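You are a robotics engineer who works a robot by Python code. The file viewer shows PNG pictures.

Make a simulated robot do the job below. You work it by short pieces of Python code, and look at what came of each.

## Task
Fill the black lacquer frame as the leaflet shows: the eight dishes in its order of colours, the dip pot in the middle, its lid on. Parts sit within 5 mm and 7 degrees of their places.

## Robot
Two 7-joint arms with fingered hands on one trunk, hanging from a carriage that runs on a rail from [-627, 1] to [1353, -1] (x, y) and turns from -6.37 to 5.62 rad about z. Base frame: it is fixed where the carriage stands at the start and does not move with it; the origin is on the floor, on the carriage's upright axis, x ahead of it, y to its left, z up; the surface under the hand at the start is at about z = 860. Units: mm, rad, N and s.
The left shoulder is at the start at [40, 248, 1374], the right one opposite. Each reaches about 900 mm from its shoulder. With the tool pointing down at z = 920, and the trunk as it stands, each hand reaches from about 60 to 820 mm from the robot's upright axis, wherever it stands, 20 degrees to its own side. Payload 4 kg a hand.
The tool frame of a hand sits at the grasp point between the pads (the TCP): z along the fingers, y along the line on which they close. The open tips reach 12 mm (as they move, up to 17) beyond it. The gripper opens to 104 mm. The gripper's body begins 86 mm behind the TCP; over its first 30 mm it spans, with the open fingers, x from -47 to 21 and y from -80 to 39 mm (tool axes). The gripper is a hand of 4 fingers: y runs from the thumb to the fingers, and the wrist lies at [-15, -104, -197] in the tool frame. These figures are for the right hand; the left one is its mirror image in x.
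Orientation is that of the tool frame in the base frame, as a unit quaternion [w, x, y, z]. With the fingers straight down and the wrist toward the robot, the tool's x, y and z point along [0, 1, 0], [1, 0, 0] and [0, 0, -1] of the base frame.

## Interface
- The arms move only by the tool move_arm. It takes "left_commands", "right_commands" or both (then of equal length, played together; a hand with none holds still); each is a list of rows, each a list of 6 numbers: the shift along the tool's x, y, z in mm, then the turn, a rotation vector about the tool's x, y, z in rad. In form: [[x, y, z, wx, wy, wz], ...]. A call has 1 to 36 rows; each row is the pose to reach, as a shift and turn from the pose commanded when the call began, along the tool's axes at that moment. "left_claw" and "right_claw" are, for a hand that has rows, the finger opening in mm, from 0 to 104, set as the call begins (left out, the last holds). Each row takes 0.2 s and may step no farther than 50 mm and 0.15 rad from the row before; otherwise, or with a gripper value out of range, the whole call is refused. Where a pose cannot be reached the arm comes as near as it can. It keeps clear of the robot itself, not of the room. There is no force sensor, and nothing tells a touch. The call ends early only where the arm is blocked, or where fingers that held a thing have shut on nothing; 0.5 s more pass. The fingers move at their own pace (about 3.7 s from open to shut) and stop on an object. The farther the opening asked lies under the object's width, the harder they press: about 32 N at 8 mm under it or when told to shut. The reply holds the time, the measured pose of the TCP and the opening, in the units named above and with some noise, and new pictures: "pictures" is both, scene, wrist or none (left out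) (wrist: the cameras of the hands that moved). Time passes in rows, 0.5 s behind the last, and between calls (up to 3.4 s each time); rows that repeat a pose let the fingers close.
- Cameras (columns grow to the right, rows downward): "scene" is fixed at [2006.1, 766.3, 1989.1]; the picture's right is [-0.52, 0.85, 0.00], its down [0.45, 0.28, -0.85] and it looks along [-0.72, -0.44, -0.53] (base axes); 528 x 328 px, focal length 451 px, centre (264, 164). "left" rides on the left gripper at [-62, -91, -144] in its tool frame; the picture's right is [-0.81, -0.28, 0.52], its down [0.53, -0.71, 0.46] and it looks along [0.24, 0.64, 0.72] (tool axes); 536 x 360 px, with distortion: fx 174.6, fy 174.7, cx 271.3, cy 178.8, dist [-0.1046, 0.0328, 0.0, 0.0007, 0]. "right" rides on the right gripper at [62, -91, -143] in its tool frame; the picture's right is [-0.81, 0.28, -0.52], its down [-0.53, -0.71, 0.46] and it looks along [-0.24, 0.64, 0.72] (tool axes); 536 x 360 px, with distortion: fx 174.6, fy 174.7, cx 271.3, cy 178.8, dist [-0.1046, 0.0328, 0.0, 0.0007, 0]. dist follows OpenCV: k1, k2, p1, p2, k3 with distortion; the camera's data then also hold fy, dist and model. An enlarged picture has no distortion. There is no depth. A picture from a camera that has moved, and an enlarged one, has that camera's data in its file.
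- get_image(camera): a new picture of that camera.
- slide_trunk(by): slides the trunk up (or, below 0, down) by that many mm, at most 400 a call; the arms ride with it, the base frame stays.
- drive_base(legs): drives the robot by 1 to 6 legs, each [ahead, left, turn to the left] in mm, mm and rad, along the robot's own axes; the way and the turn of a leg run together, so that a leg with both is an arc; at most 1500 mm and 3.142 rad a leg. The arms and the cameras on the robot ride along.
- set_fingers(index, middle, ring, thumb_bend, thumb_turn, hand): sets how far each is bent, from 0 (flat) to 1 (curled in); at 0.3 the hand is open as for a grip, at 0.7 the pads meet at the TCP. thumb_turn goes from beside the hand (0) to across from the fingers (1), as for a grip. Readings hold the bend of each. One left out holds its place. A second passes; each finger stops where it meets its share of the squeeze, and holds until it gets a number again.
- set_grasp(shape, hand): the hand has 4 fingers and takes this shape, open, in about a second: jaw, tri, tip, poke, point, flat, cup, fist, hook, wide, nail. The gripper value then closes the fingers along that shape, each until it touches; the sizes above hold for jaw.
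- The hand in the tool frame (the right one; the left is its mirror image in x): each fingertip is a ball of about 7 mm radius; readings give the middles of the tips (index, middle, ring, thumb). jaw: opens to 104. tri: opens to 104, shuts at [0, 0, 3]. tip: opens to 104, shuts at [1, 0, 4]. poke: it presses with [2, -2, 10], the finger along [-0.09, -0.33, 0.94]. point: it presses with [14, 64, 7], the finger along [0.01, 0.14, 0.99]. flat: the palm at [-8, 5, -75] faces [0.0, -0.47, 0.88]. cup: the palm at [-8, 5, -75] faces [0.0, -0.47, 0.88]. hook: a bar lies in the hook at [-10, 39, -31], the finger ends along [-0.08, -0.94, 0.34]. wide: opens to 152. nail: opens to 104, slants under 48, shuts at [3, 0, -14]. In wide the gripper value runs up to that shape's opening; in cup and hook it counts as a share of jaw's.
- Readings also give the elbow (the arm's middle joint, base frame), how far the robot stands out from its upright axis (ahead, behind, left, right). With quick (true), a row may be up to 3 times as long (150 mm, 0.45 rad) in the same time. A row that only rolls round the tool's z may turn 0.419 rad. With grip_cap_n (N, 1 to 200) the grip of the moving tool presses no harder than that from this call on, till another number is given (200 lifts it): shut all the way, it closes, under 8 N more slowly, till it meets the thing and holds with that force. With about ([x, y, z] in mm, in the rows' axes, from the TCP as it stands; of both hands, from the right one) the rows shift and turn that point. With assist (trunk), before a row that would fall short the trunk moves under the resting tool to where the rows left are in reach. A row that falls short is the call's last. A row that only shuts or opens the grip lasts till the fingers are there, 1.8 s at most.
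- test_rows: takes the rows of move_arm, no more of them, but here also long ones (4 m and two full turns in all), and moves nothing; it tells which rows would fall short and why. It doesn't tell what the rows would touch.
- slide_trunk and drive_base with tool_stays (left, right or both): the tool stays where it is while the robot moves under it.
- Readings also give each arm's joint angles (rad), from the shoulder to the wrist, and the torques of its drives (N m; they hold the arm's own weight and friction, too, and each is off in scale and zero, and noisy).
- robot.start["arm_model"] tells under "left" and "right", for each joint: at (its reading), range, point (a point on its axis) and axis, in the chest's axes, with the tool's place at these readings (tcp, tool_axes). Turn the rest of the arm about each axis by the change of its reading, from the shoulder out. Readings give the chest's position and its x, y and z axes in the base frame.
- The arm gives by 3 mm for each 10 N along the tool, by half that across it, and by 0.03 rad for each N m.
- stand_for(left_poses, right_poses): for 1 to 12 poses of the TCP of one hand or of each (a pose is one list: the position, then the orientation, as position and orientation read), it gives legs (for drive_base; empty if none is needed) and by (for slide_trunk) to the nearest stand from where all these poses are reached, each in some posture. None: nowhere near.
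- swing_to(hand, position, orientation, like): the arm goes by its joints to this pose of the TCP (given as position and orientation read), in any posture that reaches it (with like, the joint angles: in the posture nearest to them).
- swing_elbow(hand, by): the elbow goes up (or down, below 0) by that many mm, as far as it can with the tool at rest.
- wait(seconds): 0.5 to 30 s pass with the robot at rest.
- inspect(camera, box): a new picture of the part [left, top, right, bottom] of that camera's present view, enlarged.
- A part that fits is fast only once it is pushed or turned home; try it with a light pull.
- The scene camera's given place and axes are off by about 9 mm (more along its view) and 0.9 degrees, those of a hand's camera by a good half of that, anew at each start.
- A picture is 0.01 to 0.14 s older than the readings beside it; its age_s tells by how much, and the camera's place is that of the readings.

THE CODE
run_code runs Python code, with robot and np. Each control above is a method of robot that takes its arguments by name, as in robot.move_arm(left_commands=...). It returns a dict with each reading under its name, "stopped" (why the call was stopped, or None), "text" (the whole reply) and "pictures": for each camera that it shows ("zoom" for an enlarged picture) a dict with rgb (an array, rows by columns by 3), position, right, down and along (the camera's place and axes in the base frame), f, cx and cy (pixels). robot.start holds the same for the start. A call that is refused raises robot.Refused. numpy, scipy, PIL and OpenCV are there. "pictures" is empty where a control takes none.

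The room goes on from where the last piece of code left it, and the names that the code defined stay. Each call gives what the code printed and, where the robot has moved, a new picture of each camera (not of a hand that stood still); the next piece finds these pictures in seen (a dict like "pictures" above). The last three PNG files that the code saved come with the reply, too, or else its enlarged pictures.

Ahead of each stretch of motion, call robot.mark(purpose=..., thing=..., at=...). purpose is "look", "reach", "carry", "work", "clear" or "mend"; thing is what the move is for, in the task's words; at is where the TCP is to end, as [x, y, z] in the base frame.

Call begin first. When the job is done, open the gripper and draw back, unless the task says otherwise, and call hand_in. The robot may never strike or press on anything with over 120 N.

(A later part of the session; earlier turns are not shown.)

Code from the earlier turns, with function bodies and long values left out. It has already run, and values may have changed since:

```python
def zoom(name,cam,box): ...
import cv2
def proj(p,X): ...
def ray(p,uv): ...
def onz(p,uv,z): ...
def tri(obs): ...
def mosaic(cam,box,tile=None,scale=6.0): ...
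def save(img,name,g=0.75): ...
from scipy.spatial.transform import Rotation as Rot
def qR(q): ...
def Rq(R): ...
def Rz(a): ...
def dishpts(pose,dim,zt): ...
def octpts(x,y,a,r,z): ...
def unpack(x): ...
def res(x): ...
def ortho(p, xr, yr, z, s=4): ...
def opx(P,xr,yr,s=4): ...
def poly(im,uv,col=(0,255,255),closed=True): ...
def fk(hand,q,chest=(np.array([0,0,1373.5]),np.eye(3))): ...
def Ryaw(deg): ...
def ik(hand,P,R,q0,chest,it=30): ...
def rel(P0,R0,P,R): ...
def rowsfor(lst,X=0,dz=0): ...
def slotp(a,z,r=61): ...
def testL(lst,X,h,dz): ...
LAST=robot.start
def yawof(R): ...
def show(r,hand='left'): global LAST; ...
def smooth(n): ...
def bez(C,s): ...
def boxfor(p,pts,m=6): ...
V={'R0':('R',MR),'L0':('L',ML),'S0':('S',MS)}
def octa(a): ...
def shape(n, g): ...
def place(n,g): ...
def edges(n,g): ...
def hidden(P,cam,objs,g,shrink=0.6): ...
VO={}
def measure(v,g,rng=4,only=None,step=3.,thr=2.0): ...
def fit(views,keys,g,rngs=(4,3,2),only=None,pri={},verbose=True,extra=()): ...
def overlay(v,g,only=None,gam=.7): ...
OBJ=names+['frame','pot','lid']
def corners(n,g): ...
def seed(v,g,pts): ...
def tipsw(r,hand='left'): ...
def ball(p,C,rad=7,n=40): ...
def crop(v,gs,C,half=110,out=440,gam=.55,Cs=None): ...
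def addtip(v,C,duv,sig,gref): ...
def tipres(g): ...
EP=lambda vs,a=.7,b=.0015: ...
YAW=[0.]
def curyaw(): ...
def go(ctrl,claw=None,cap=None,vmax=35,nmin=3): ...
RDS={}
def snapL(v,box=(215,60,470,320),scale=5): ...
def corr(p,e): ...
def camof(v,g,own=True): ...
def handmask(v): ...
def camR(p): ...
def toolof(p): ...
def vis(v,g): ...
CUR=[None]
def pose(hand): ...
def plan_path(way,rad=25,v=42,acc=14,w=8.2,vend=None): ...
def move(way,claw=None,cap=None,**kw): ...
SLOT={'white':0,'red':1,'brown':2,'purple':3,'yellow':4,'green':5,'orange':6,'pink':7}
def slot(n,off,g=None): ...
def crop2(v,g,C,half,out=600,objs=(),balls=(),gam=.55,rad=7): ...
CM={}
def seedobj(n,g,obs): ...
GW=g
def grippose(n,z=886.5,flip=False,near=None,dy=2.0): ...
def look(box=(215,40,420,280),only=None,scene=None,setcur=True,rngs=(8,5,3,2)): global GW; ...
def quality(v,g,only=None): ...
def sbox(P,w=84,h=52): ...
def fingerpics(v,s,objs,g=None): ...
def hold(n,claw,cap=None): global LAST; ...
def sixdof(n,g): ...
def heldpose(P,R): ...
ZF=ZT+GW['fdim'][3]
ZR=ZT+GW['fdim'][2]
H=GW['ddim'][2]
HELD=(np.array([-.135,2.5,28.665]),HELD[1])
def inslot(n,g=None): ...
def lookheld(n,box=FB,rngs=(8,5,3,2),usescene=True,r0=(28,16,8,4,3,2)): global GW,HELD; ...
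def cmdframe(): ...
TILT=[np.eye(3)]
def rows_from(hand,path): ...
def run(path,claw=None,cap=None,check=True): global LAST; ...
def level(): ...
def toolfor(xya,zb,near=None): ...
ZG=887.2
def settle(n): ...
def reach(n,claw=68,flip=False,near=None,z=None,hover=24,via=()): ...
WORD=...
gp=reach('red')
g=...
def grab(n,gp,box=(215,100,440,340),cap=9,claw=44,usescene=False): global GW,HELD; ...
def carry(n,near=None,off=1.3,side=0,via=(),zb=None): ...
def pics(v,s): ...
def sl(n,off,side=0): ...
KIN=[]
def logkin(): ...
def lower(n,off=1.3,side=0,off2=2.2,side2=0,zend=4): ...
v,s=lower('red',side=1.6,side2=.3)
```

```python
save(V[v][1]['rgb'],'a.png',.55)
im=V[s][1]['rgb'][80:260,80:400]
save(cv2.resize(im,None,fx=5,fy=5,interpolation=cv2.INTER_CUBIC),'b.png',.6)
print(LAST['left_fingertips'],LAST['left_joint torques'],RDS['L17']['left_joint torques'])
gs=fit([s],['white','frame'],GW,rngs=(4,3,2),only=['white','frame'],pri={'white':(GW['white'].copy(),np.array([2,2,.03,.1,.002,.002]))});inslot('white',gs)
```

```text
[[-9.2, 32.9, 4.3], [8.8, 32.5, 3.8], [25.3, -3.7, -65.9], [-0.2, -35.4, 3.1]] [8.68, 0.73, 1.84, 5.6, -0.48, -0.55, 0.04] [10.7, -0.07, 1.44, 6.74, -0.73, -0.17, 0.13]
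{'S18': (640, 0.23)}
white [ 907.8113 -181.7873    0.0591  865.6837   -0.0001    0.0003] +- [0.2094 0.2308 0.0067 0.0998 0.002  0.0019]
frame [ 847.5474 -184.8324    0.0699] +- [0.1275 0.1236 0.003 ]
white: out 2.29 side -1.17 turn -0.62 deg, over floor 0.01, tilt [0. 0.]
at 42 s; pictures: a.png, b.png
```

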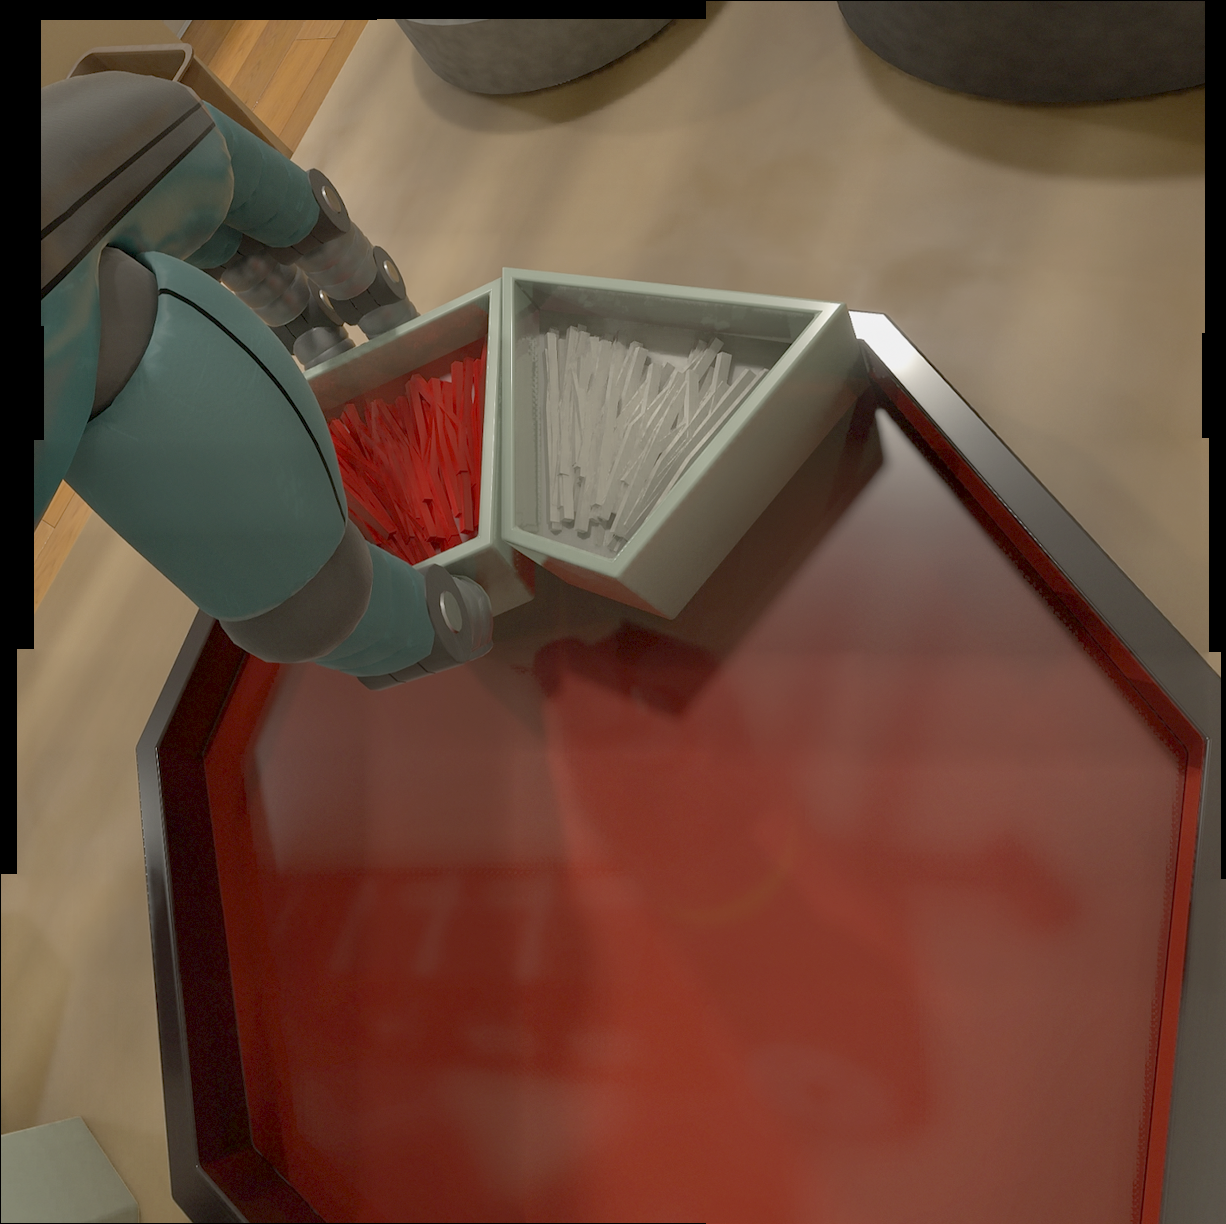

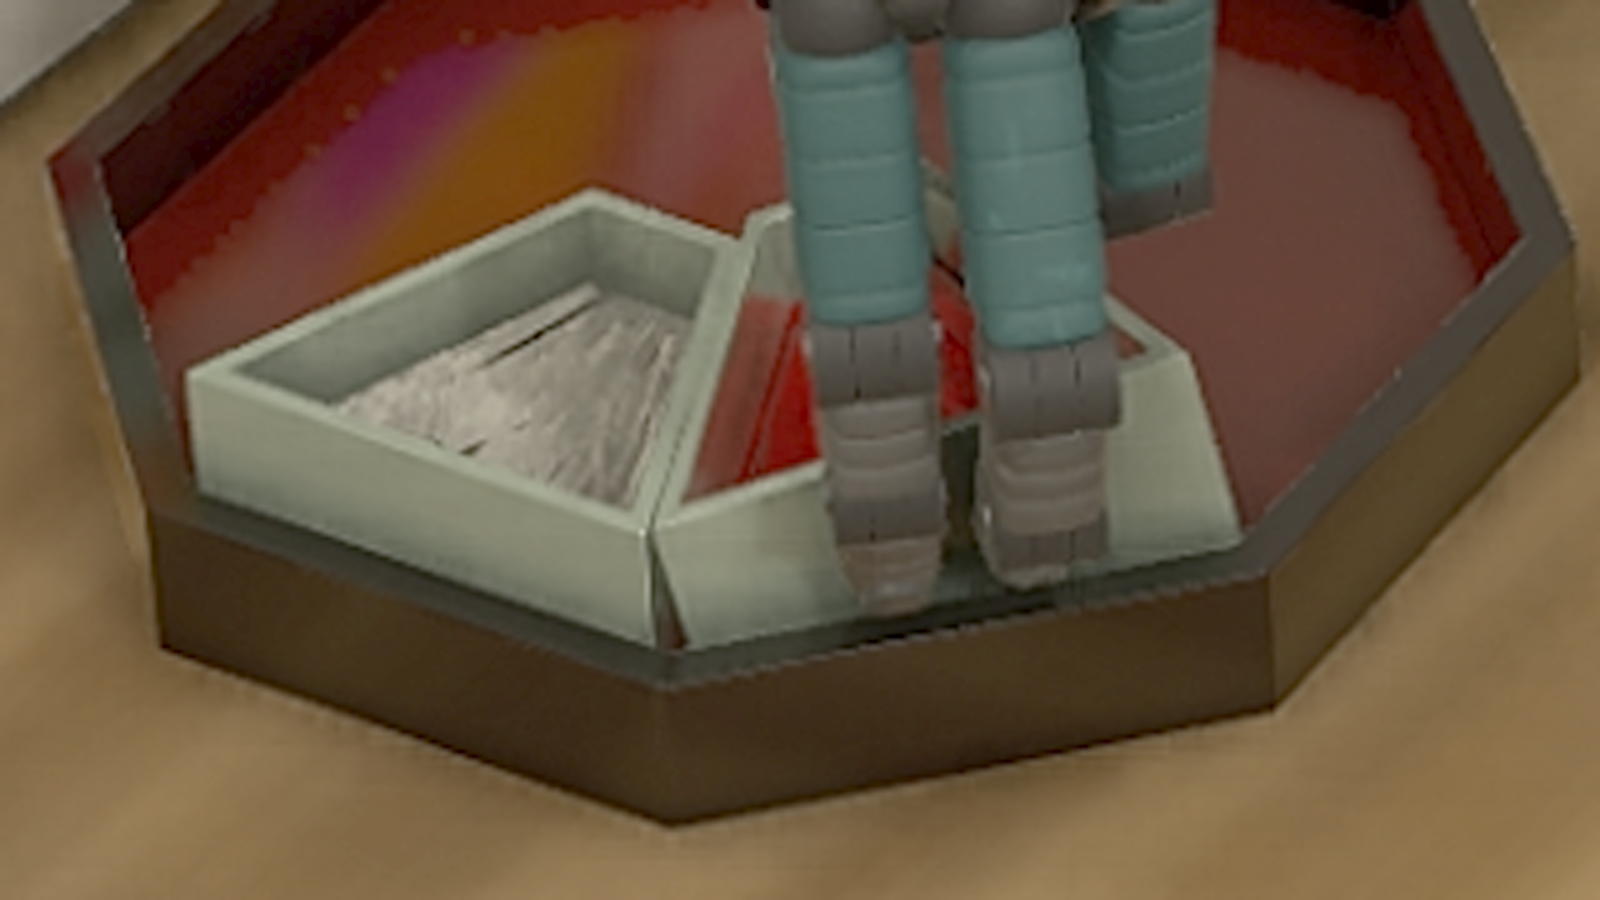

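```python
g=dict(gs);g['frame']=GW['frame'];g['e'+v]=np.zeros(6)
g['red']=np.array([883,-137,.85,874,.2,0])
g=fit([v],['e'+v],g,rngs=(28,16,8,4,3,2),pri=EP([v],2.5,.003),only=['frame','white'])
sp=lambda x,y:(80+(x+.5)/5-.5,80+(y+.5)/5-.5)
seedobj('red',g,[(v,1,(500,279)),(v,2,(497,540)),(v,6,(533,598)),(s,1,sp(652,527)),(s,0,sp(1188,350)),(s,2,sp(748,213))])
g=fit([v,s],['red','white','e'+v],g,rngs=(3,2),only=['red','white','frame'],pri={**EP([v],2.5,.003),'white':(g['white'].copy(),np.array([2,2,.03,.1,.002,.002])),'red':(g['red'].copy(),np.array([1,1,.02,1,.02,.02]))})
inslot('red',g);inslot('white',g)
def inframe(P,g):
    f=g['frame'];a=f[2]+np.arange(8)*np.pi/4
    return g['fdim'][1]-((np.atleast_2d(P)[:,:2]-f[:2])@np.array([np.cos(a),np.sin(a)])).max(1)
c=corners('red',g);print('clear of wall',inframe(c,g),'z over floor',c[:,2]-ZF,'rim',ZR-ZF)
P,R=vis(v,g);print(P,yawof(R),R[:,2]);t_,R_=place('red',g);print(R.T@(t_-P))
GW=g;pics(v,s)
```

```text
{'L18': (334, 0.47)}
eL18 [ 3.2846 -1.6172 -2.5586 -0.0023 -0.0004  0.0023] +- [0.2777 0.2018 0.1317 0.0012 0.0015 0.0007]
red [ 881.852 -137.632    0.859  872.044    0.217   -0.007] 2.661625487712058
{'L18': (373, 0.33), 'S18': (732, 0.25)}
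red [ 882.2744 -137.7342    0.8388  872.0212    0.1959   -0.011 ] +- [0.144  0.218  0.0033 0.139  0.0055 0.0039]
white [ 907.6309 -181.6476    0.0556  865.6968    0.0003    0.002 ] +- [0.0827 0.1079 0.0023 0.0777 0.0018 0.0017]
eL18 [ 2.9045 -1.6206 -2.5172 -0.0028  0.001   0.0013] +- [0.3554 0.2325 0.1417 0.0012 0.0017 0.0011]
red: out 0.26 side 4.65 turn -1.02 deg, over floor 6.34, tilt [ 0.137 -0.138]
white: out 2.06 side -1.09 turn -0.89 deg, over floor 0.02, tilt [ 0.002 -0.   ]
clear of wall [ 2.957  2.662 60.901 61.416  0.309  3.652 61.325 57.556] z over floor [46.687 32.644 36.692 41.368 13.682 -0.361  3.687  8.363] rim 15.600997843996538
[ 884.13  -141.436  899.405] 47.990390321269594 [ 0.003 -0.008 -1.   ]
[ 4.048  1.613 27.35 ]
at 42 s; pictures: a.png
```

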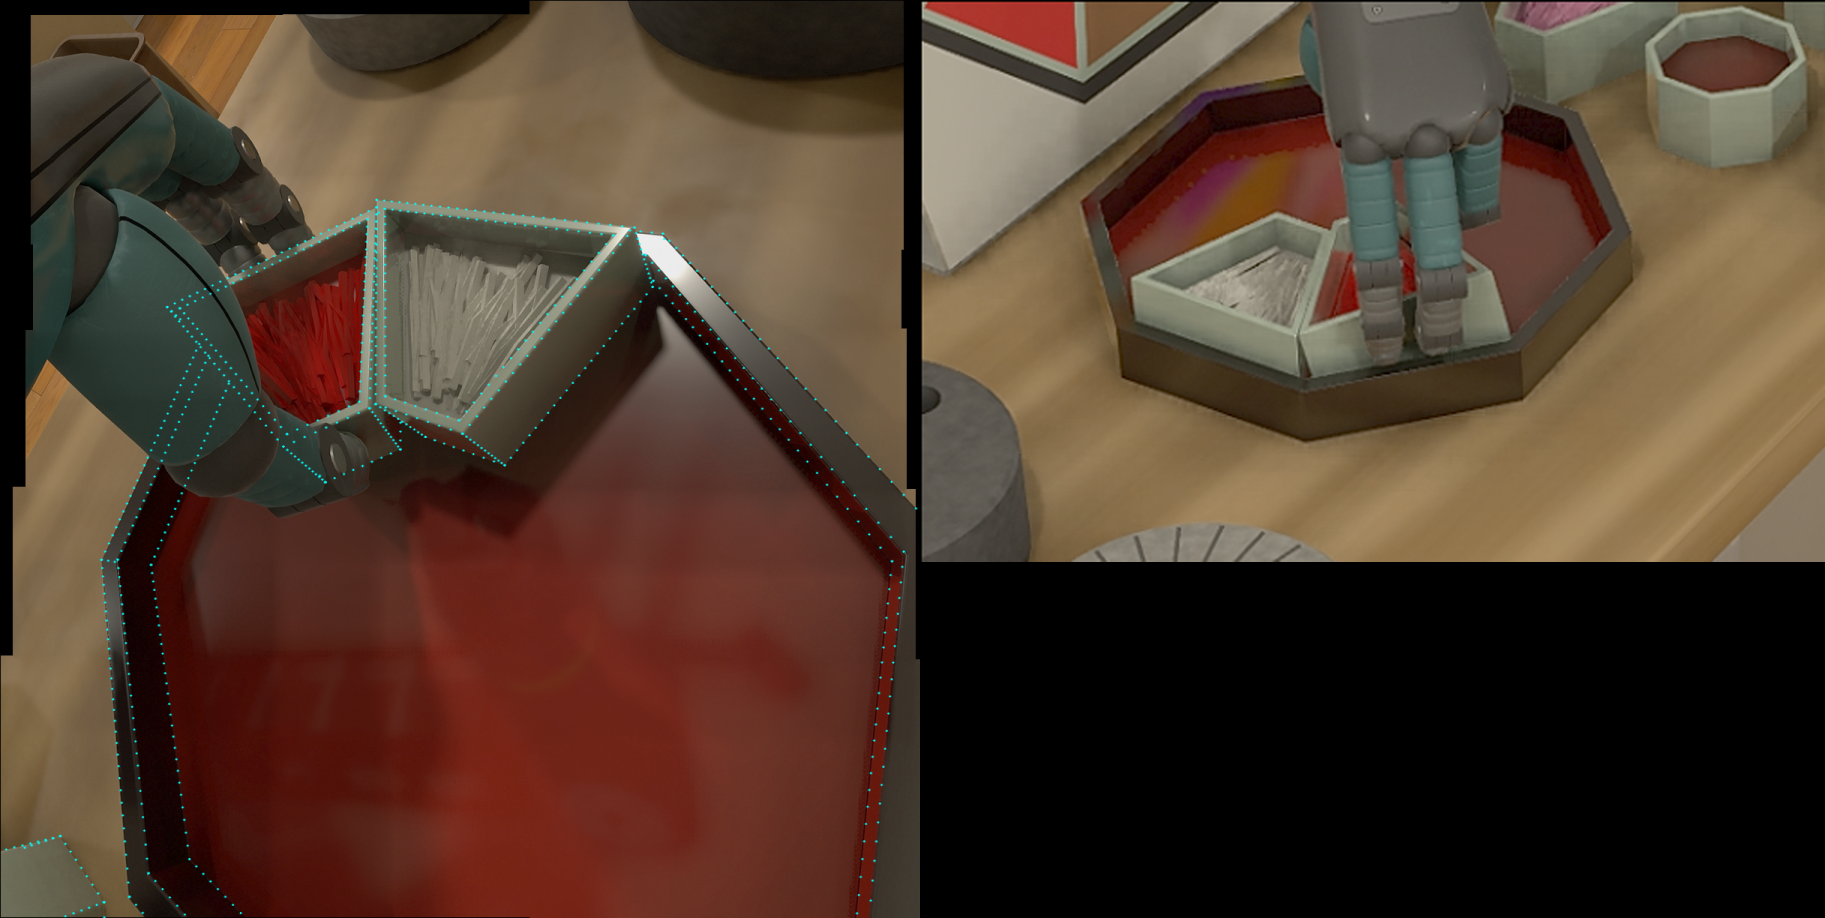

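```python
CUR[0]=P,R=vis(v,GW);t_,R_=place('red',GW);HELD=(R.T@(t_-P),R.T@R_)
def runposes(poses,claw=None,cap=None):
    global LAST
    P,R=CUR[0];Rc=cmdframe()[1]
    rows=[[float(x) for x in (*(Rc.T@(p-P)),*(Rc.T@Rot.from_matrix(Q@R.T).as_rotvec()))] for p,Q in poses]
    t=robot.test_rows(left_commands=rows)['text']
    if 'fall short' in t: raise RuntimeError(t)
    kw={}
    if claw is not None: kw['left_claw']=claw
    if cap is not None: kw['grip_cap_n']=cap
    LAST=r=robot.move_arm(left_commands=rows,**kw);CUR[0]=poses[-1]
    print('t',r['clock'],r['stopped'],'aim',poses[-1][0],'read',r['left_position'],'gap',r['left_finger_gap']);return r
def tool6(x):
    t,Q=place('o',{'o':np.array(x)});R=Q@HELD[1].T;return t-R@HELD[0],R
robot.mark(purpose='mend',thing='chilli dish (level it)',at=[885,-141,903])
x0=GW['red'];x1=np.r_[sl('red',.5,2.0),ZF+11,.1,0];x2=np.r_[sl('red',1.0,-.2),ZF+9,.02,0]
r=runposes([tool6(x) for x in ((x0+x1)/2,x1,(x1+x2)/2,x2)])
v,s=lookheld('red',rngs=(14,8,5,3,2));pics(v,s)
```

```text
t 42.8 None aim [ 884.877 -140.612  902.329] read [883.1, -133.6, 900.6] gap 52.1
L19 visual TCP [ 884.599 -138.493  900.489] yaw 48.75 [ 0.127 -0.128 -0.984] e [ 3.016 -0.351 -1.797 -0.     0.001  0.003] q (351, 0.5)
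hand   [ 886.259 -137.721    0.868  873.273   -0.001   -0.013] (67, 0.75)
+scene [ 887.221 -138.484    0.857  873.051   -0.033   -0.013] (67, 0.5) (98, 0.38)
in hand [ 3.597  2.054 27.099]
red: out 2.91 side 1.03 turn 0.32 deg, over floor 7.48, tilt [-0.021  0.001]
at 43 s; pictures: scene, left, a.png
```

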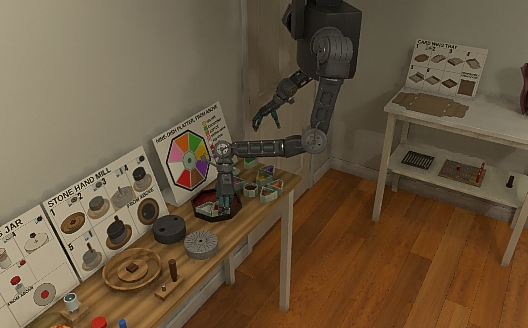

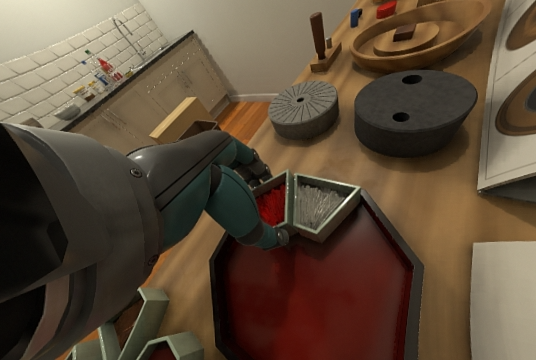

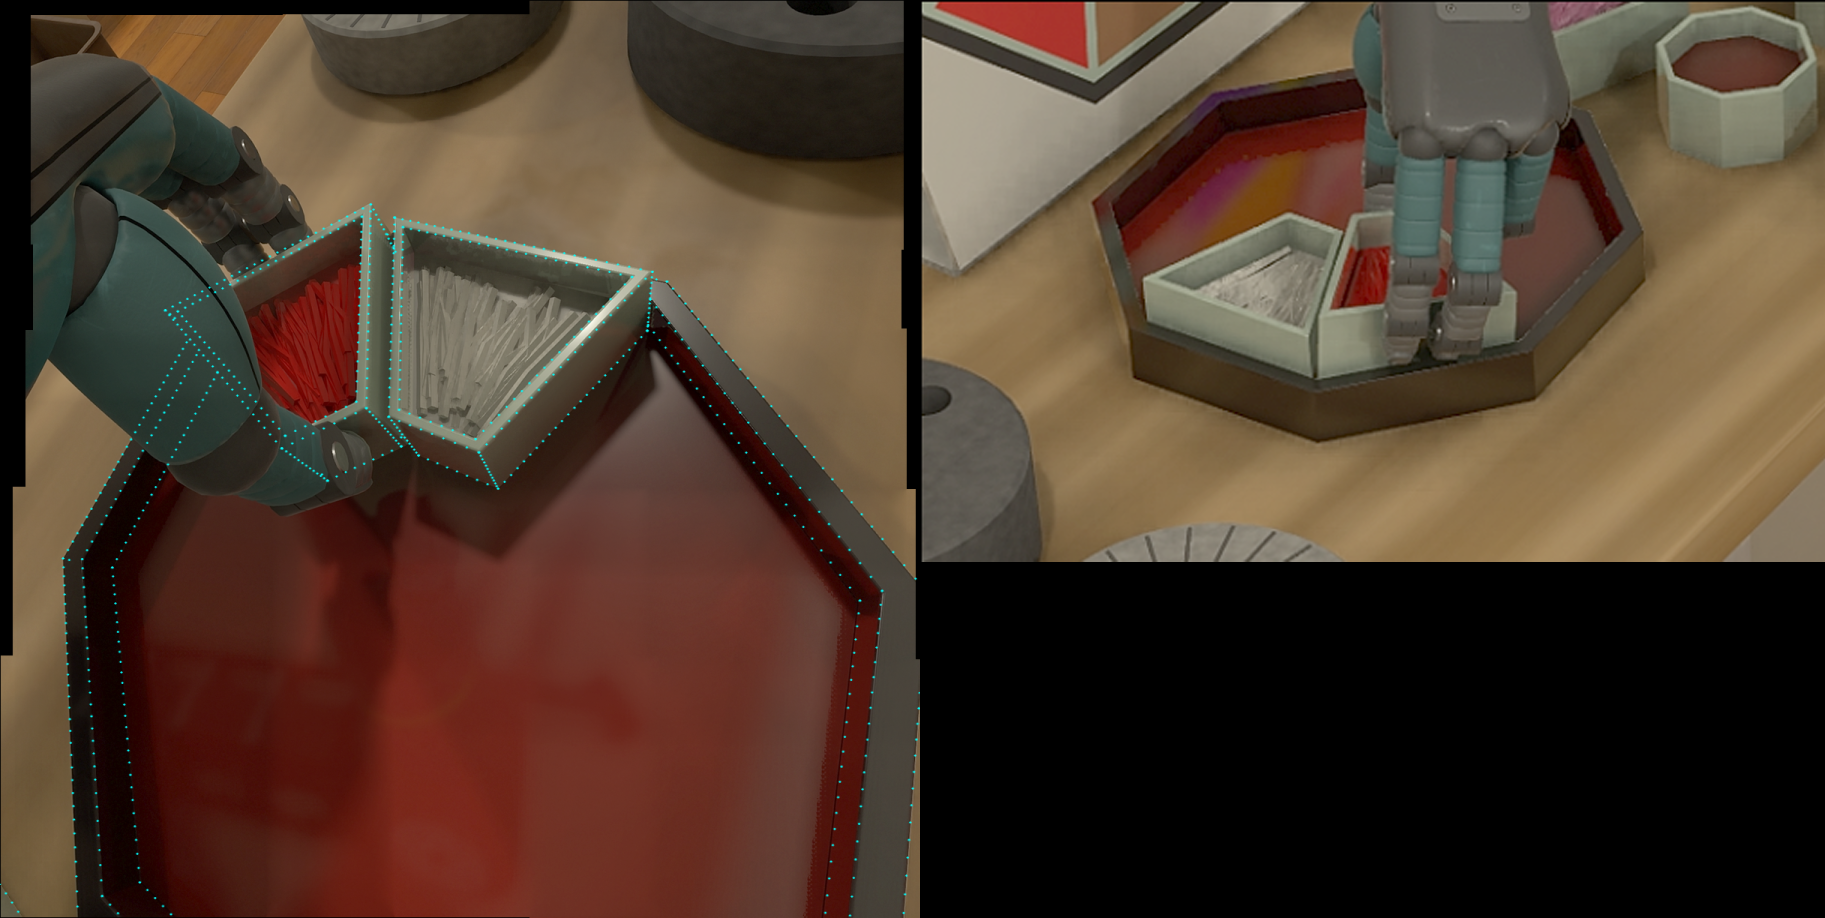

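```python
def refit(n,v,s):
    global GW,HELD
    GW=fit([v,s],[n],GW,rngs=(5,3,3,2),only=[n],pri={n:(GW[n].copy(),np.array([2,2,.05,2,.05,.05]))})
    P,R=CUR[0];t_,R_=place(n,GW);HELD=(R.T@(t_-P),R.T@R_)
    if n in SLOT: inslot(n)
refit('red',v,s)
def setdown(n,off=2.3,side=0,z=.8,k=(.3,.75,1)):
    x0=GW[n].copy();x1=np.r_[sl(n,off,side),ZF+z,0,0];x1[2]+=2*np.pi*np.round((x0[2]-x1[2])/2/np.pi)
    if np.abs(x0[4:]).max()<.012: x1[4:]=x0[4:]
    return runposes([tool6(x0+(x1-x0)*np.array([min(1,u*1.6)]*3+[u]+[min(1,u*1.6)]*2)) for u in k])
robot.mark(purpose='carry',thing='chilli dish',at=[885,-140,894])
r=setdown('red',2.3,-.2,1.2)
v,s=lookheld('red');refit('red',v,s);pics(v,s)
```

```text
{'L19': (70, 0.44), 'S19': (111, 0.24)}
red [ 887.9666 -139.5736    0.8521  872.4988   -0.0697   -0.0012] +- [0.1317 0.2371 0.0026 0.1216 0.0053 0.0039]
red: out 2.60 side -0.86 turn -0.26 deg, over floor 6.82, tilt [-0.053  0.045]
t 43.6 None aim [ 885.405 -139.562  895.029] read [885.9, -136.2, 897.6] gap 52.3
L20 visual TCP [ 886.21  -139.925  896.76 ] yaw 48.92 [ 0.078 -0.081 -0.994] e [ 1.815 -0.194 -2.874 -0.002  0.001  0.001] q (360, 0.25)
hand   [ 888.149 -140.118    0.854  868.58    -0.004   -0.003] (61, 0.25)
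+scene [ 887.981 -139.527    0.856  868.41     0.008   -0.008] (61, 0.25) (100, 0.25)
in hand [ 1.849  1.585 28.221]
red: out 2.48 side -1.09 turn -0.07 deg, over floor 2.82, tilt [-0.002 -0.005]
{'L20': (61, 0.3), 'S20': (102, 0.25)}
red [ 887.9949 -139.4733    0.8564  868.3836    0.0083   -0.0085] +- [0.1492 0.2572 0.0036 0.1253 0.0058 0.004 ]
red: out 2.69 side -0.81 turn -0.01 deg, over floor 2.70, tilt [ 0.001 -0.012]
at 44 s; pictures: scene, left, a.png
```

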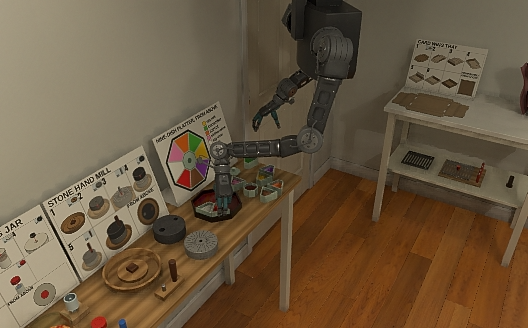

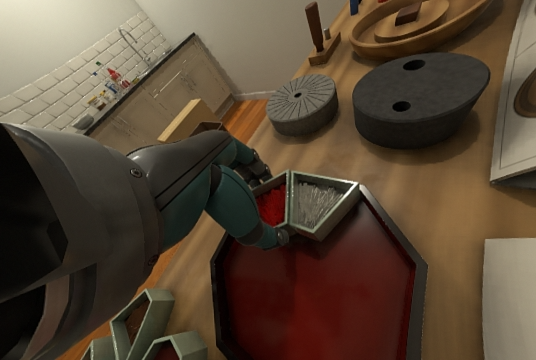

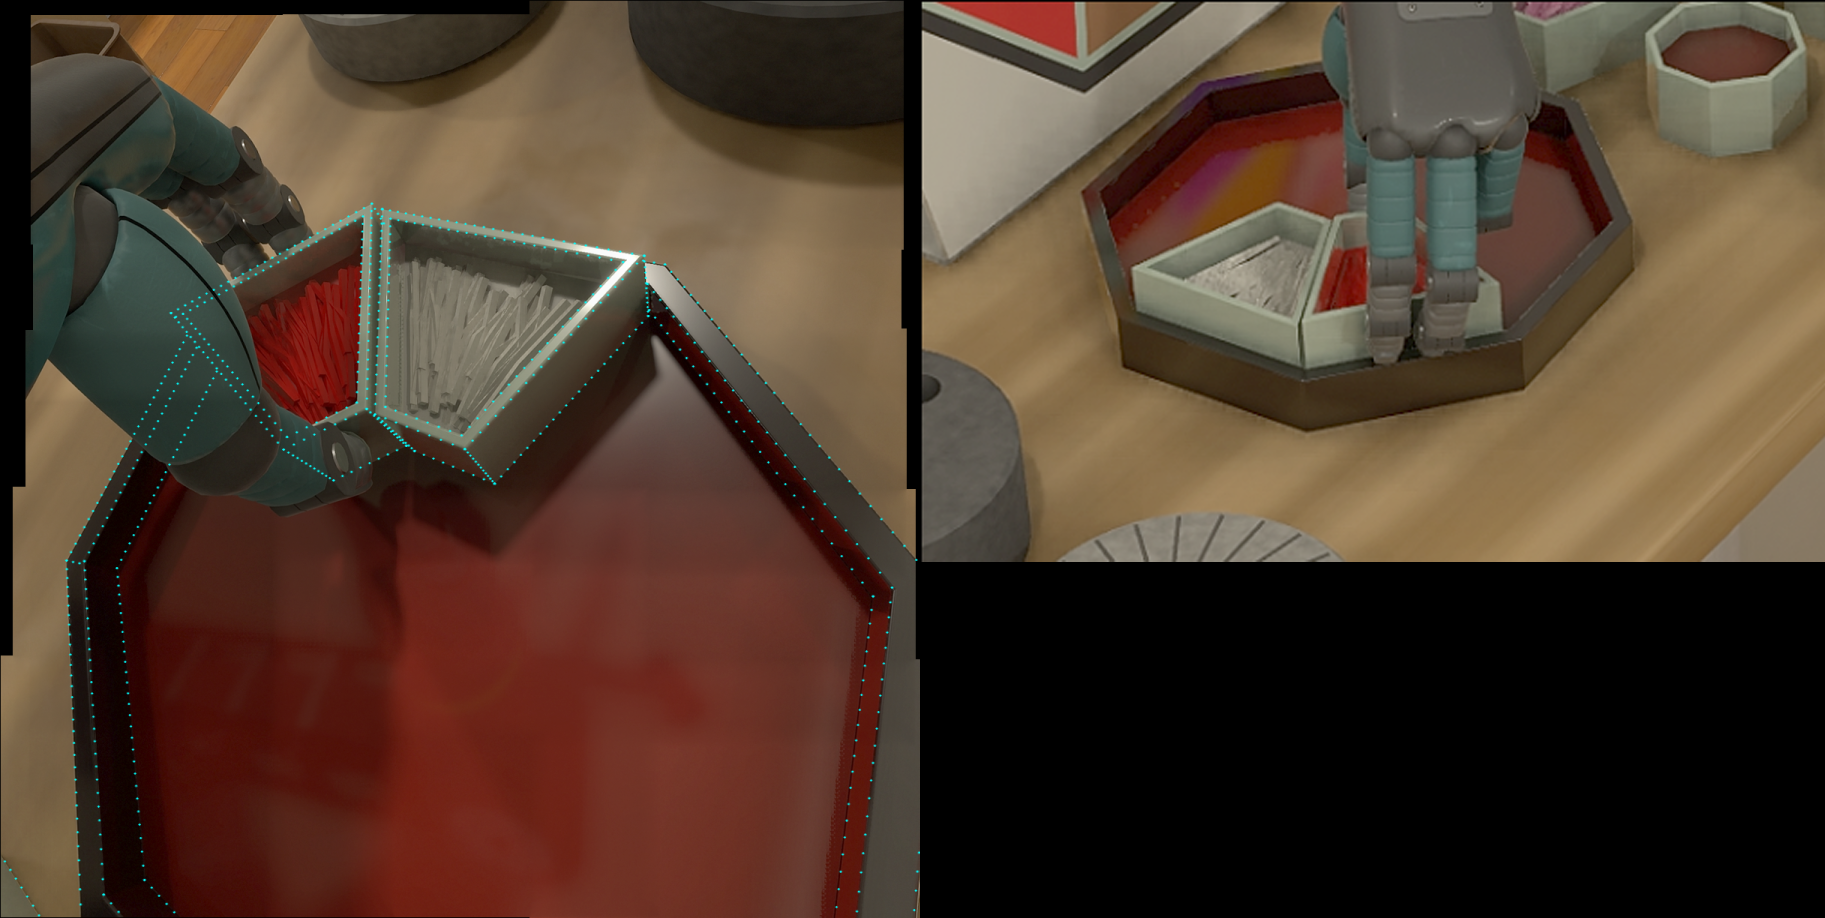

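```python
v,s=lookheld('red');refit('red',v,s);logkin()
for n in (5,9,12): print(n,len(plan_path([[*(CUR[0][0]+[0,0,n*3]),curyaw()]])))
save(np.zeros((8,8,3),np.uint8),'a.png')
```

```text
L21 visual TCP [ 886.207 -139.932  896.771] yaw 48.91 [ 0.078 -0.082 -0.994] e [ 1.777 -0.199 -2.888 -0.002  0.001  0.001] q (357, 0.25)
hand   [ 888.118 -139.717    0.855  868.382    0.003   -0.006] (61, 0.25)
+scene [ 887.941 -139.488    0.856  868.452    0.009   -0.008] (61, 0.25) (103, 0.25)
in hand [ 2.034  1.739 28.289]
red: out 2.62 side -0.92 turn -0.06 deg, over floor 2.74, tilt [-0.   -0.01]
{'L21': (61, 0.25), 'S21': (103, 0.26)}
red [ 887.9232 -139.4663    0.8559  868.4815    0.0103   -0.0087] +- [0.148  0.2553 0.0036 0.1263 0.0057 0.004 ]
red: out 2.65 side -0.75 turn -0.04 deg, over floor 2.80, tilt [ 0.002 -0.013]
vis-cmd [ 2.115 -4.054  1.274] yaw 49.08311255516099
5 3
9 4
12 4
at 44 s; pictures: scene, a.png
```

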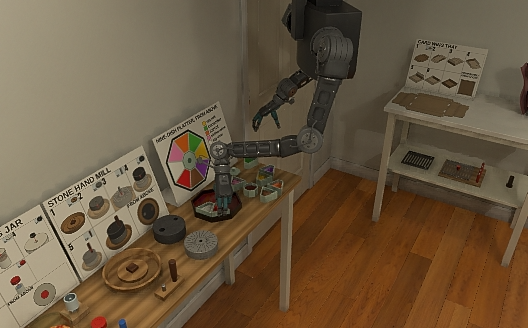

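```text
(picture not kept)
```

```python
P,R=CUR[0]
r=runposes([(P+[-.4,.2,-1.9],R)])
robot.mark(purpose='clear',thing='chilli dish',at=[886,-140,932])
hold(1,68);settle('red')
Pc,Rc=cmdframe();y0=curyaw()
def testseq(lst):
    rows=[];last=np.r_[CUR[0][0],y0]
    for w in lst:
        w=np.array(w,float);k=max(1,int(np.ceil(abs(w[3]-last[3])/60)))
        for u in np.arange(1,k+1)/k:
            p=last+(w-last)*u
            rows.append([*map(float,Rc.T@(p[:3]-CUR[0][0])),*map(float,Rot.from_matrix(Rc.T@Ryaw(p[3])).as_rotvec())])
        last=w
    return len(rows),robot.test_rows(left_commands=rows)['text'].split('\n')[0][:230]
b=GW['brown'][:2];pu=GW['purple'][:2];sb=slot('brown',0)[:2];sp_=slot('purple',0)[:2]
print('brown +94',testseq([[*b,930,-180],[*b,887,-180],[*b,940,-180],[*sb,940,94],[*sb,894,94]]))
print('brown +180',testseq([[*b,930,180],[*b,887,180],[*b,940,180],[*sb,940,94],[*sb,894,94]]))
print('brown -266',testseq([[*b,930,-180],[*b,887,-180],[*b,940,-180],[*sb,940,-266],[*sb,894,-266]]))
print('purple 139',testseq([[*pu,930,0],[*pu,887,0],[*pu,940,0],[*sp_,940,139],[*sp_,894,139]]))
print('purple -221',testseq([[*pu,930,0],[*pu,887,0],[*pu,940,0],[*sp_,940,-221],[*sp_,894,-221]]))
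print([ (k,LAST[k]) for k in LAST if 'allow' in k])
# finger joints from the hubs
def hubtool(v,uv,x):
    p=camof(v,GW);P,R=vis('L'+v[1:],GW);o=R.T@(p['position']-P);d=R.T@ray(p,uv)[0];return o+d*(x-o[0])/d[0]
for x in (-16,-18): print('index DIP/PIP open',hubtool('L15',(290,687),x),hubtool('L15',(233,622),x),'grip',hubtool('L11',(390,268),x),hubtool('L11',(330,198),x))
for x in (-8,-10): print('thumb IP open',hubtool('L15',(366,1067),x),'grip',hubtool('L11',(447,607),x))
```

```text
t 44.0 None aim [ 885.807 -139.732  894.871] read [886.0, -136.0, 897.1] gap 52.6
t 45.3 None gap 72.3 [[-9.3, 40.6, 3.5], [9.7, 45.3, 4.0], [25.6, -6.9, -55.4], [-0.5, -42.0, 2.5]] [0.44, 0.4, 0.96, 0.43, 0.99]
brown +94 (12, "left hand would fall short: row 4, 5, 6, 7 (row 4: the arm would meet the robot's body; short by 16.0 mm and 1.518 rad; another posture of the arm reaches the last pose; with assist the robot looks for a place from which the rows ")
brown +180 (8, "left hand would fall short: row 2, 3, 4, 5, 6, 7 (row 2: the arm would meet the robot's body; short by 50.0 mm and 0.541 rad; another posture of the arm reaches the last pose; with assist the robot looks for a place from which the")
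brown -266 (9, "left hand would fall short: row 4, 5, 6, 7, 8 (row 4: the arm would meet the robot's body; short by 16.0 mm and 1.518 rad; another posture of the arm reaches the last pose; with assist the robot looks for a place from which the ro")
purple 139 (7, "left hand would fall short: row 5, 6, 7 (row 5: the arm would meet the robot's body; short by 59.0 mm and 0.506 rad; another posture of the arm reaches the last pose; with assist the robot looks for a place from which the rows are")
purple -221 (8, "left hand would fall short: row 6, 7, 8 (row 6: the arm would meet the robot's body; short by 27.0 mm and 2.059 rad; another posture of the arm reaches the last pose; with assist the robot looks for a place from which the rows are")
[("left joints allow a turn about the tool's z of", [2.269, -1.571])]
index DIP/PIP open [-16.     49.56   -7.509] [-16.     55.088 -28.995] grip [-16.     45.737  -5.573] [-16.     52.587 -27.816]
index DIP/PIP open [-18.     43.277 -13.427] [-18.     48.574 -34.012] grip [-18.     39.611 -11.574] [-18.     46.173 -32.886]
thumb IP open [ -8.    -45.573 -16.531] grip [ -8.    -41.109 -17.411]
thumb IP open [-10.    -47.541 -21.276] grip [-10.    -43.238 -22.126]
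at 45 s; pictures: scene, left
```

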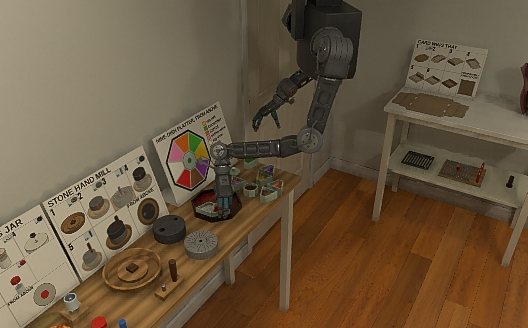

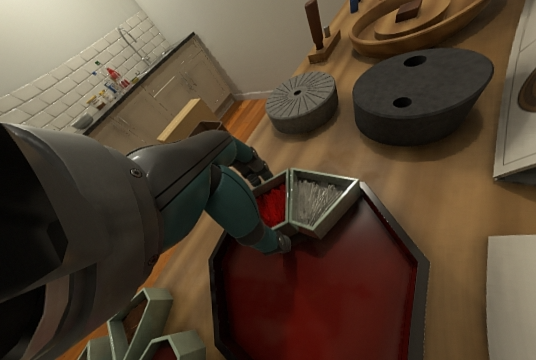

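```python
def unwrap(rv,prev):
    a=np.linalg.norm(rv)
    if a<1e-6: return rv
    return min((rv*(1+2*np.pi*k/a) for k in (-1,0,1)),key=lambda u:np.linalg.norm(u-prev))
def rows_from(hand,path):
    P,R=pose(hand);Rc=cmdframe()[1];rows=[];prev=np.zeros(3)
    for p in path:
        prev=unwrap(Rc.T@Rot.from_matrix(Ryaw(p[3])@TILT[0]@R.T).as_rotvec(),prev)
        rows.append([float(x) for x in (*(Rc.T@(np.array(p[:3])-P)),*prev)])
    return rows
def testseq(lst):
    path=[];last=np.r_[CUR[0][0],curyaw()]
    for w in lst:
        w=np.array(w,float);k=max(1,int(np.ceil(abs(w[3]-last[3])/45)))
        path+=[last+(w-last)*u for u in np.arange(1,k+1)/k];last=w
    return len(path),robot.test_rows(left_commands=rows_from('left',path))['text'].split('\n')[0][:200]
TILT[0]=np.eye(3)
def tp(n,y0,y1): 
    a=GW[n][:2];b=slot(n,0)[:2];print(n,y0,y1,testseq([[*a,930,y0],[*a,887,y0],[*a,940,y0],[*b,940,y1],[*b,894,y1]]))
for a in (('brown',-180,94),('brown',-180,-266),('brown',0,-86),('purple',0,-221),('purple',-180,-41),('pink',-180,-41),('green',-170,-131),('yellow',-180,-176),('yellow',0,4),('orange',0,-86)): tp(*a)
def line(v,uv):
    p=camof(v,GW);P,R=vis('L'+v[1:] if v!='R3' else 'L16',GW);return R.T@(p['position']-P),R.T@ray(p,uv)[0]
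def two(a,b,sep):
    (o1,d1),(o2,d2)=a,b;t,res_,_,_=np.linalg.lstsq(np.c_[d1,-d2],o2-[sep,0,0]-o1,rcond=None);return o1+d1*t[0],np.sqrt(res_)
u=lambda x,y:((x+.5)/2.5-.5,(y+.5)/2.5-.5)
print('DIP grip',two(line('L11',(390,268)),line('S11',u(591,470)),33))
print('PIP grip',two(line('L11',(330,198)),line('S11',u(566,400)),35))
Mx=CM[[k for k in CM if k[0]=='S8'][0]];uu=lambda x,y:(np.array([x-1200,y])-Mx[:,2])/Mx[0,0]
print('DIP open',two(line('L15',(290,687)),line('S8',uu(1407,415)),33))
print('thumb IP grip',two(line('L11',(447,607)),line('R3',(609,445)),0))
```

```text
brown -180 94 (16, 'every row is in reach')
brown -180 -266 (11, 'every row is in reach')
brown 0 -86 (7, 'every row is in reach')
purple 0 -221 (10, 'every row is in reach')
purple -180 -41 (13, 'every row is in reach')
pink -180 -41 (13, 'every row is in reach')
green -170 -131 (9, 'every row is in reach')
yellow -180 -176 (10, 'every row is in reach')
yellow 0 4 (6, 'every row is in reach')
orange 0 -86 (7, 'every row is in reach')
DIP grip (array([-15.844,  46.216,  -5.103]), array([3.171]))
PIP grip (array([-16.725,  50.261, -29.655]), array([6.233]))
DIP open (array([-15.365,  51.556,  -5.63 ]), array([3.302]))
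thumb IP grip (array([ -6.798, -39.828, -14.576]), array([1.848]))
at 45 s; pictures: scene
```

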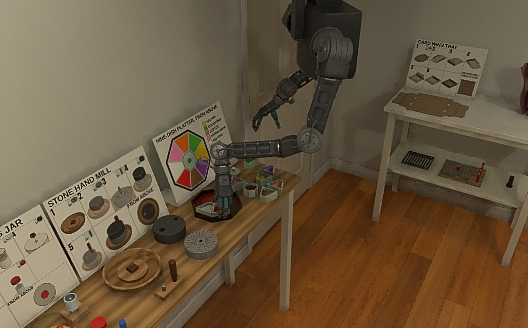

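```python
def rows_from(hand,path):
    P,R=pose(hand);Rc=cmdframe()[1];rows=[];prev=np.zeros(3)
    t0=Rot.from_matrix(Ryaw(yawof(R)).T@R).as_rotvec();t1=Rot.from_matrix(TILT[0]).as_rotvec();nb=min(len(path),4 if np.linalg.norm(t1-t0)>.03 else 1)
    for i,p in enumerate(path):
        u=min(1,(i+1)/nb)**2;T_=Rot.from_rotvec(t0+(t1-t0)*u).as_matrix()
        prev=unwrap(Rc.T@Rot.from_matrix(Ryaw(p[3])@T_@R.T).as_rotvec(),prev)
        rows.append([float(x) for x in (*(Rc.T@(np.array(p[:3])-P)),*prev)])
    return rows
def far(way,claw=None,doff=None,**kw):
    # a long move: the commanded tool ends exactly upright; doff = expected (seen - commanded) at the end
    global LAST
    Pc,Rc=cmdframe();P,R=CUR[0];d0=P-Pc;d1=d0 if doff is None else np.array(doff,float);TILT[0]=np.eye(3)
    t0=Rot.from_matrix(Ryaw(yawof(R)).T@Rc).as_rotvec()
    for w in (kw.pop('w',13),8.2):
        path=plan_path(way,w=w,**kw);rows=[];prev=np.zeros(3)
        s_=np.cumsum(np.linalg.norm(np.diff(np.vstack([[*P,curyaw()],path])[:,[0,1,3]],axis=0),axis=1));s_/=s_[-1]
        for i,p in enumerate(path):
            T_=Rot.from_rotvec(t0*(1-min(1,(i+1)/3)**2)).as_matrix()
            prev=unwrap(Rot.from_matrix(Rc.T@Ryaw(p[3])@T_).as_rotvec(),prev)
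            rows.append([float(x) for x in (*(Rc.T@(p[:3]-d0-(d1-d0)*s_[i]-Pc)),*prev)])
        t=robot.test_rows(left_commands=rows)['text']
        if 'fall short' in t: raise RuntimeError(t)
        try: r=robot.move_arm(left_commands=rows,**({} if claw is None else {'left_claw':claw}));break
        except robot.Refused as e:
            print('refused',e)
            if w==8.2: raise
    YAW[0]=path[-1][3];LAST=r;CUR[0]=(path[-1][:3].copy(),Ryaw(path[-1][3]))
    print('t',r['clock'],len(path),'rows, aim',np.round(path[-1],1),'read',r['left_position'],'%.1f'%yawof(qR(r['left_orientation'])),'gap',r['left_finger_gap'],'q',np.round(r['left_joint angles'],2),r['left_elbow'],r['left_fingertips'])
    if r['stopped']: CUR[0]=None;raise RuntimeError(r['text'])
    return r
def expect(P,y):
    return np.array([-2.,-1.,.5])+Ryaw(y)@[-1,2.,0]+np.array([1,-1.,0])*(P[0]-600)/300
def reach(n,claw=68,near=None,z=None,hover=24,dy=2.5):
    gp=grippose(n,z or ZG,False,near,dy=dy);P=CUR[0][0];y=curyaw()
    robot.mark(purpose='reach',thing=WORD[n],at=[float(x) for x in gp[:3]])
    far([[P[0],P[1],938,y],[gp[0],gp[1],932,gp[3]],[gp[0],gp[1],gp[2]+hover,gp[3]]],claw=claw,doff=expect(gp,gp[3]),rad=[12,25],v=42,acc=8)
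    return gp
gp=reach('brown',claw=64,near=-180,dy=3)
PB=(200,100,440,340)
v,s=look(PB,scene=[185,175,269,227],rngs=(28,16,8,4,3,2));logkin()
def fitplaced(ns,views,rngs=(4,3,2)):
    global GW
    GW=fit(views,ns,GW,rngs=rngs,only=ns,pri={n:(np.r_[GW[n][:3],ZF,0,0],np.array([2,2,.03,.1,.002,.002])) for n in ns},verbose=False)
    for n in ns: inslot(n)
    print([quality(v,GW,ns) for v in views],'frame',[quality(v,GW,['frame']) for v in views])
fitplaced(['white','red'],[s]);pics(v,s)
```

```text
refused row 6 steps farther than a row can; nothing moved
t 52.4 34 rows, aim [ 699.2  -39.3  911.2 -180.2] read [702.5, -38.9, 910.2] 179.8 gap 64.6 q [ 0.7   0.98 -1.52  1.67  1.71 -1.07 -1.9 ] [805.4, 231.4, 1317.1] [[-8.6, 38.9, 3.9], [9.6, 38.4, 4.1], [24.7, -7.7, -54.9], [-0.2, -40.5, 2.9]]
L22 visual TCP [708.099 -38.67  911.253] yaw 179.81 [ 0.006 -0.001 -1.   ] e [ 1.143  3.282 -3.819 -0.003  0.001  0.002] q (373, 0.5)
vis-cmd [5.556 0.224 0.252] yaw 179.83629822087585
white: out 2.39 side -0.70 turn -0.60 deg, over floor -0.00, tilt [0. 0.]
red: out 2.53 side -0.25 turn 0.46 deg, over floor 0.00, tilt [-0. -0.]
[(252, 0.1)] frame [(599, 0.25)]
at 52 s; pictures: scene, left, a.png
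```

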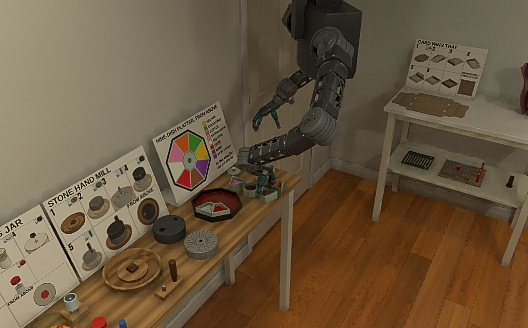

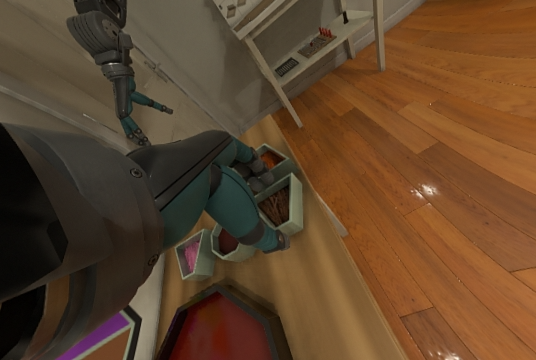

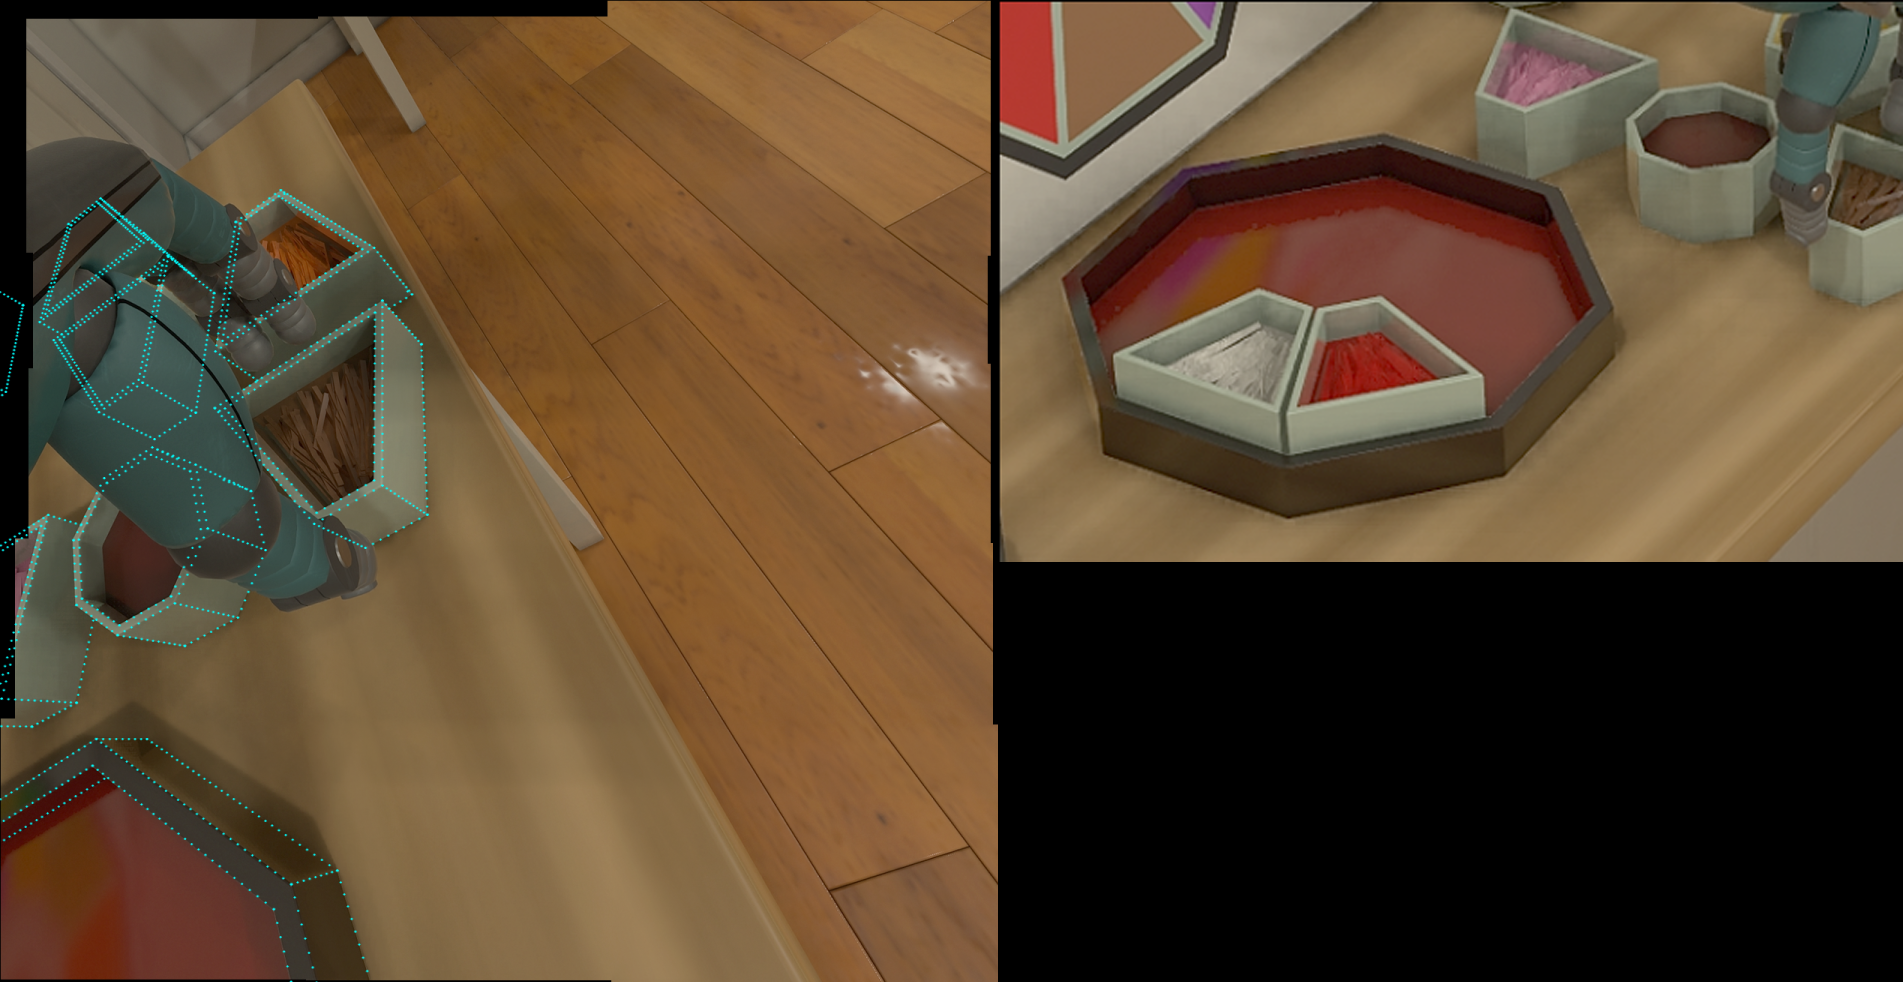

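```python
def expect(P,y):
    return np.array([2.9,-.5,.4])+Ryaw(y)@[-.6,-2.8,0]+np.array([0,-1.,0])*(P[0]-600)/300
def gpos(n,dy,z): return grippose(n,z,dy=dy)
r=move([gpos('brown',2.4,908),gpos('brown',2.4,895.5)],v=6,acc=3,rad=3)
v,s=look(PB,scene=sbox(CUR[0][0]),rngs=(16,8,4,3,2));logkin()
save(fingerpics(v,s,['brown','orange']),'a.png',1)
```

```text
t 54.1 7 rows, aim [ 698.6  -39.3  895.5 -180.2] read [692.8, -39.3, 894.8] 179.8 gap 64.6 q [ 0.68  0.95 -1.52  1.63  1.7  -1.05 -1.91]
L23 visual TCP [693.829 -39.979 890.951] yaw 179.66 [ 0.001 -0.005 -1.   ] e [ 1.767  1.952  3.314 -0.005  0.001  0.008] q (161, 0.5)
vis-cmd [ 1.098 -0.602 -4.018] yaw 179.86208859604045
at 54 s; pictures: scene, left, a.png
```

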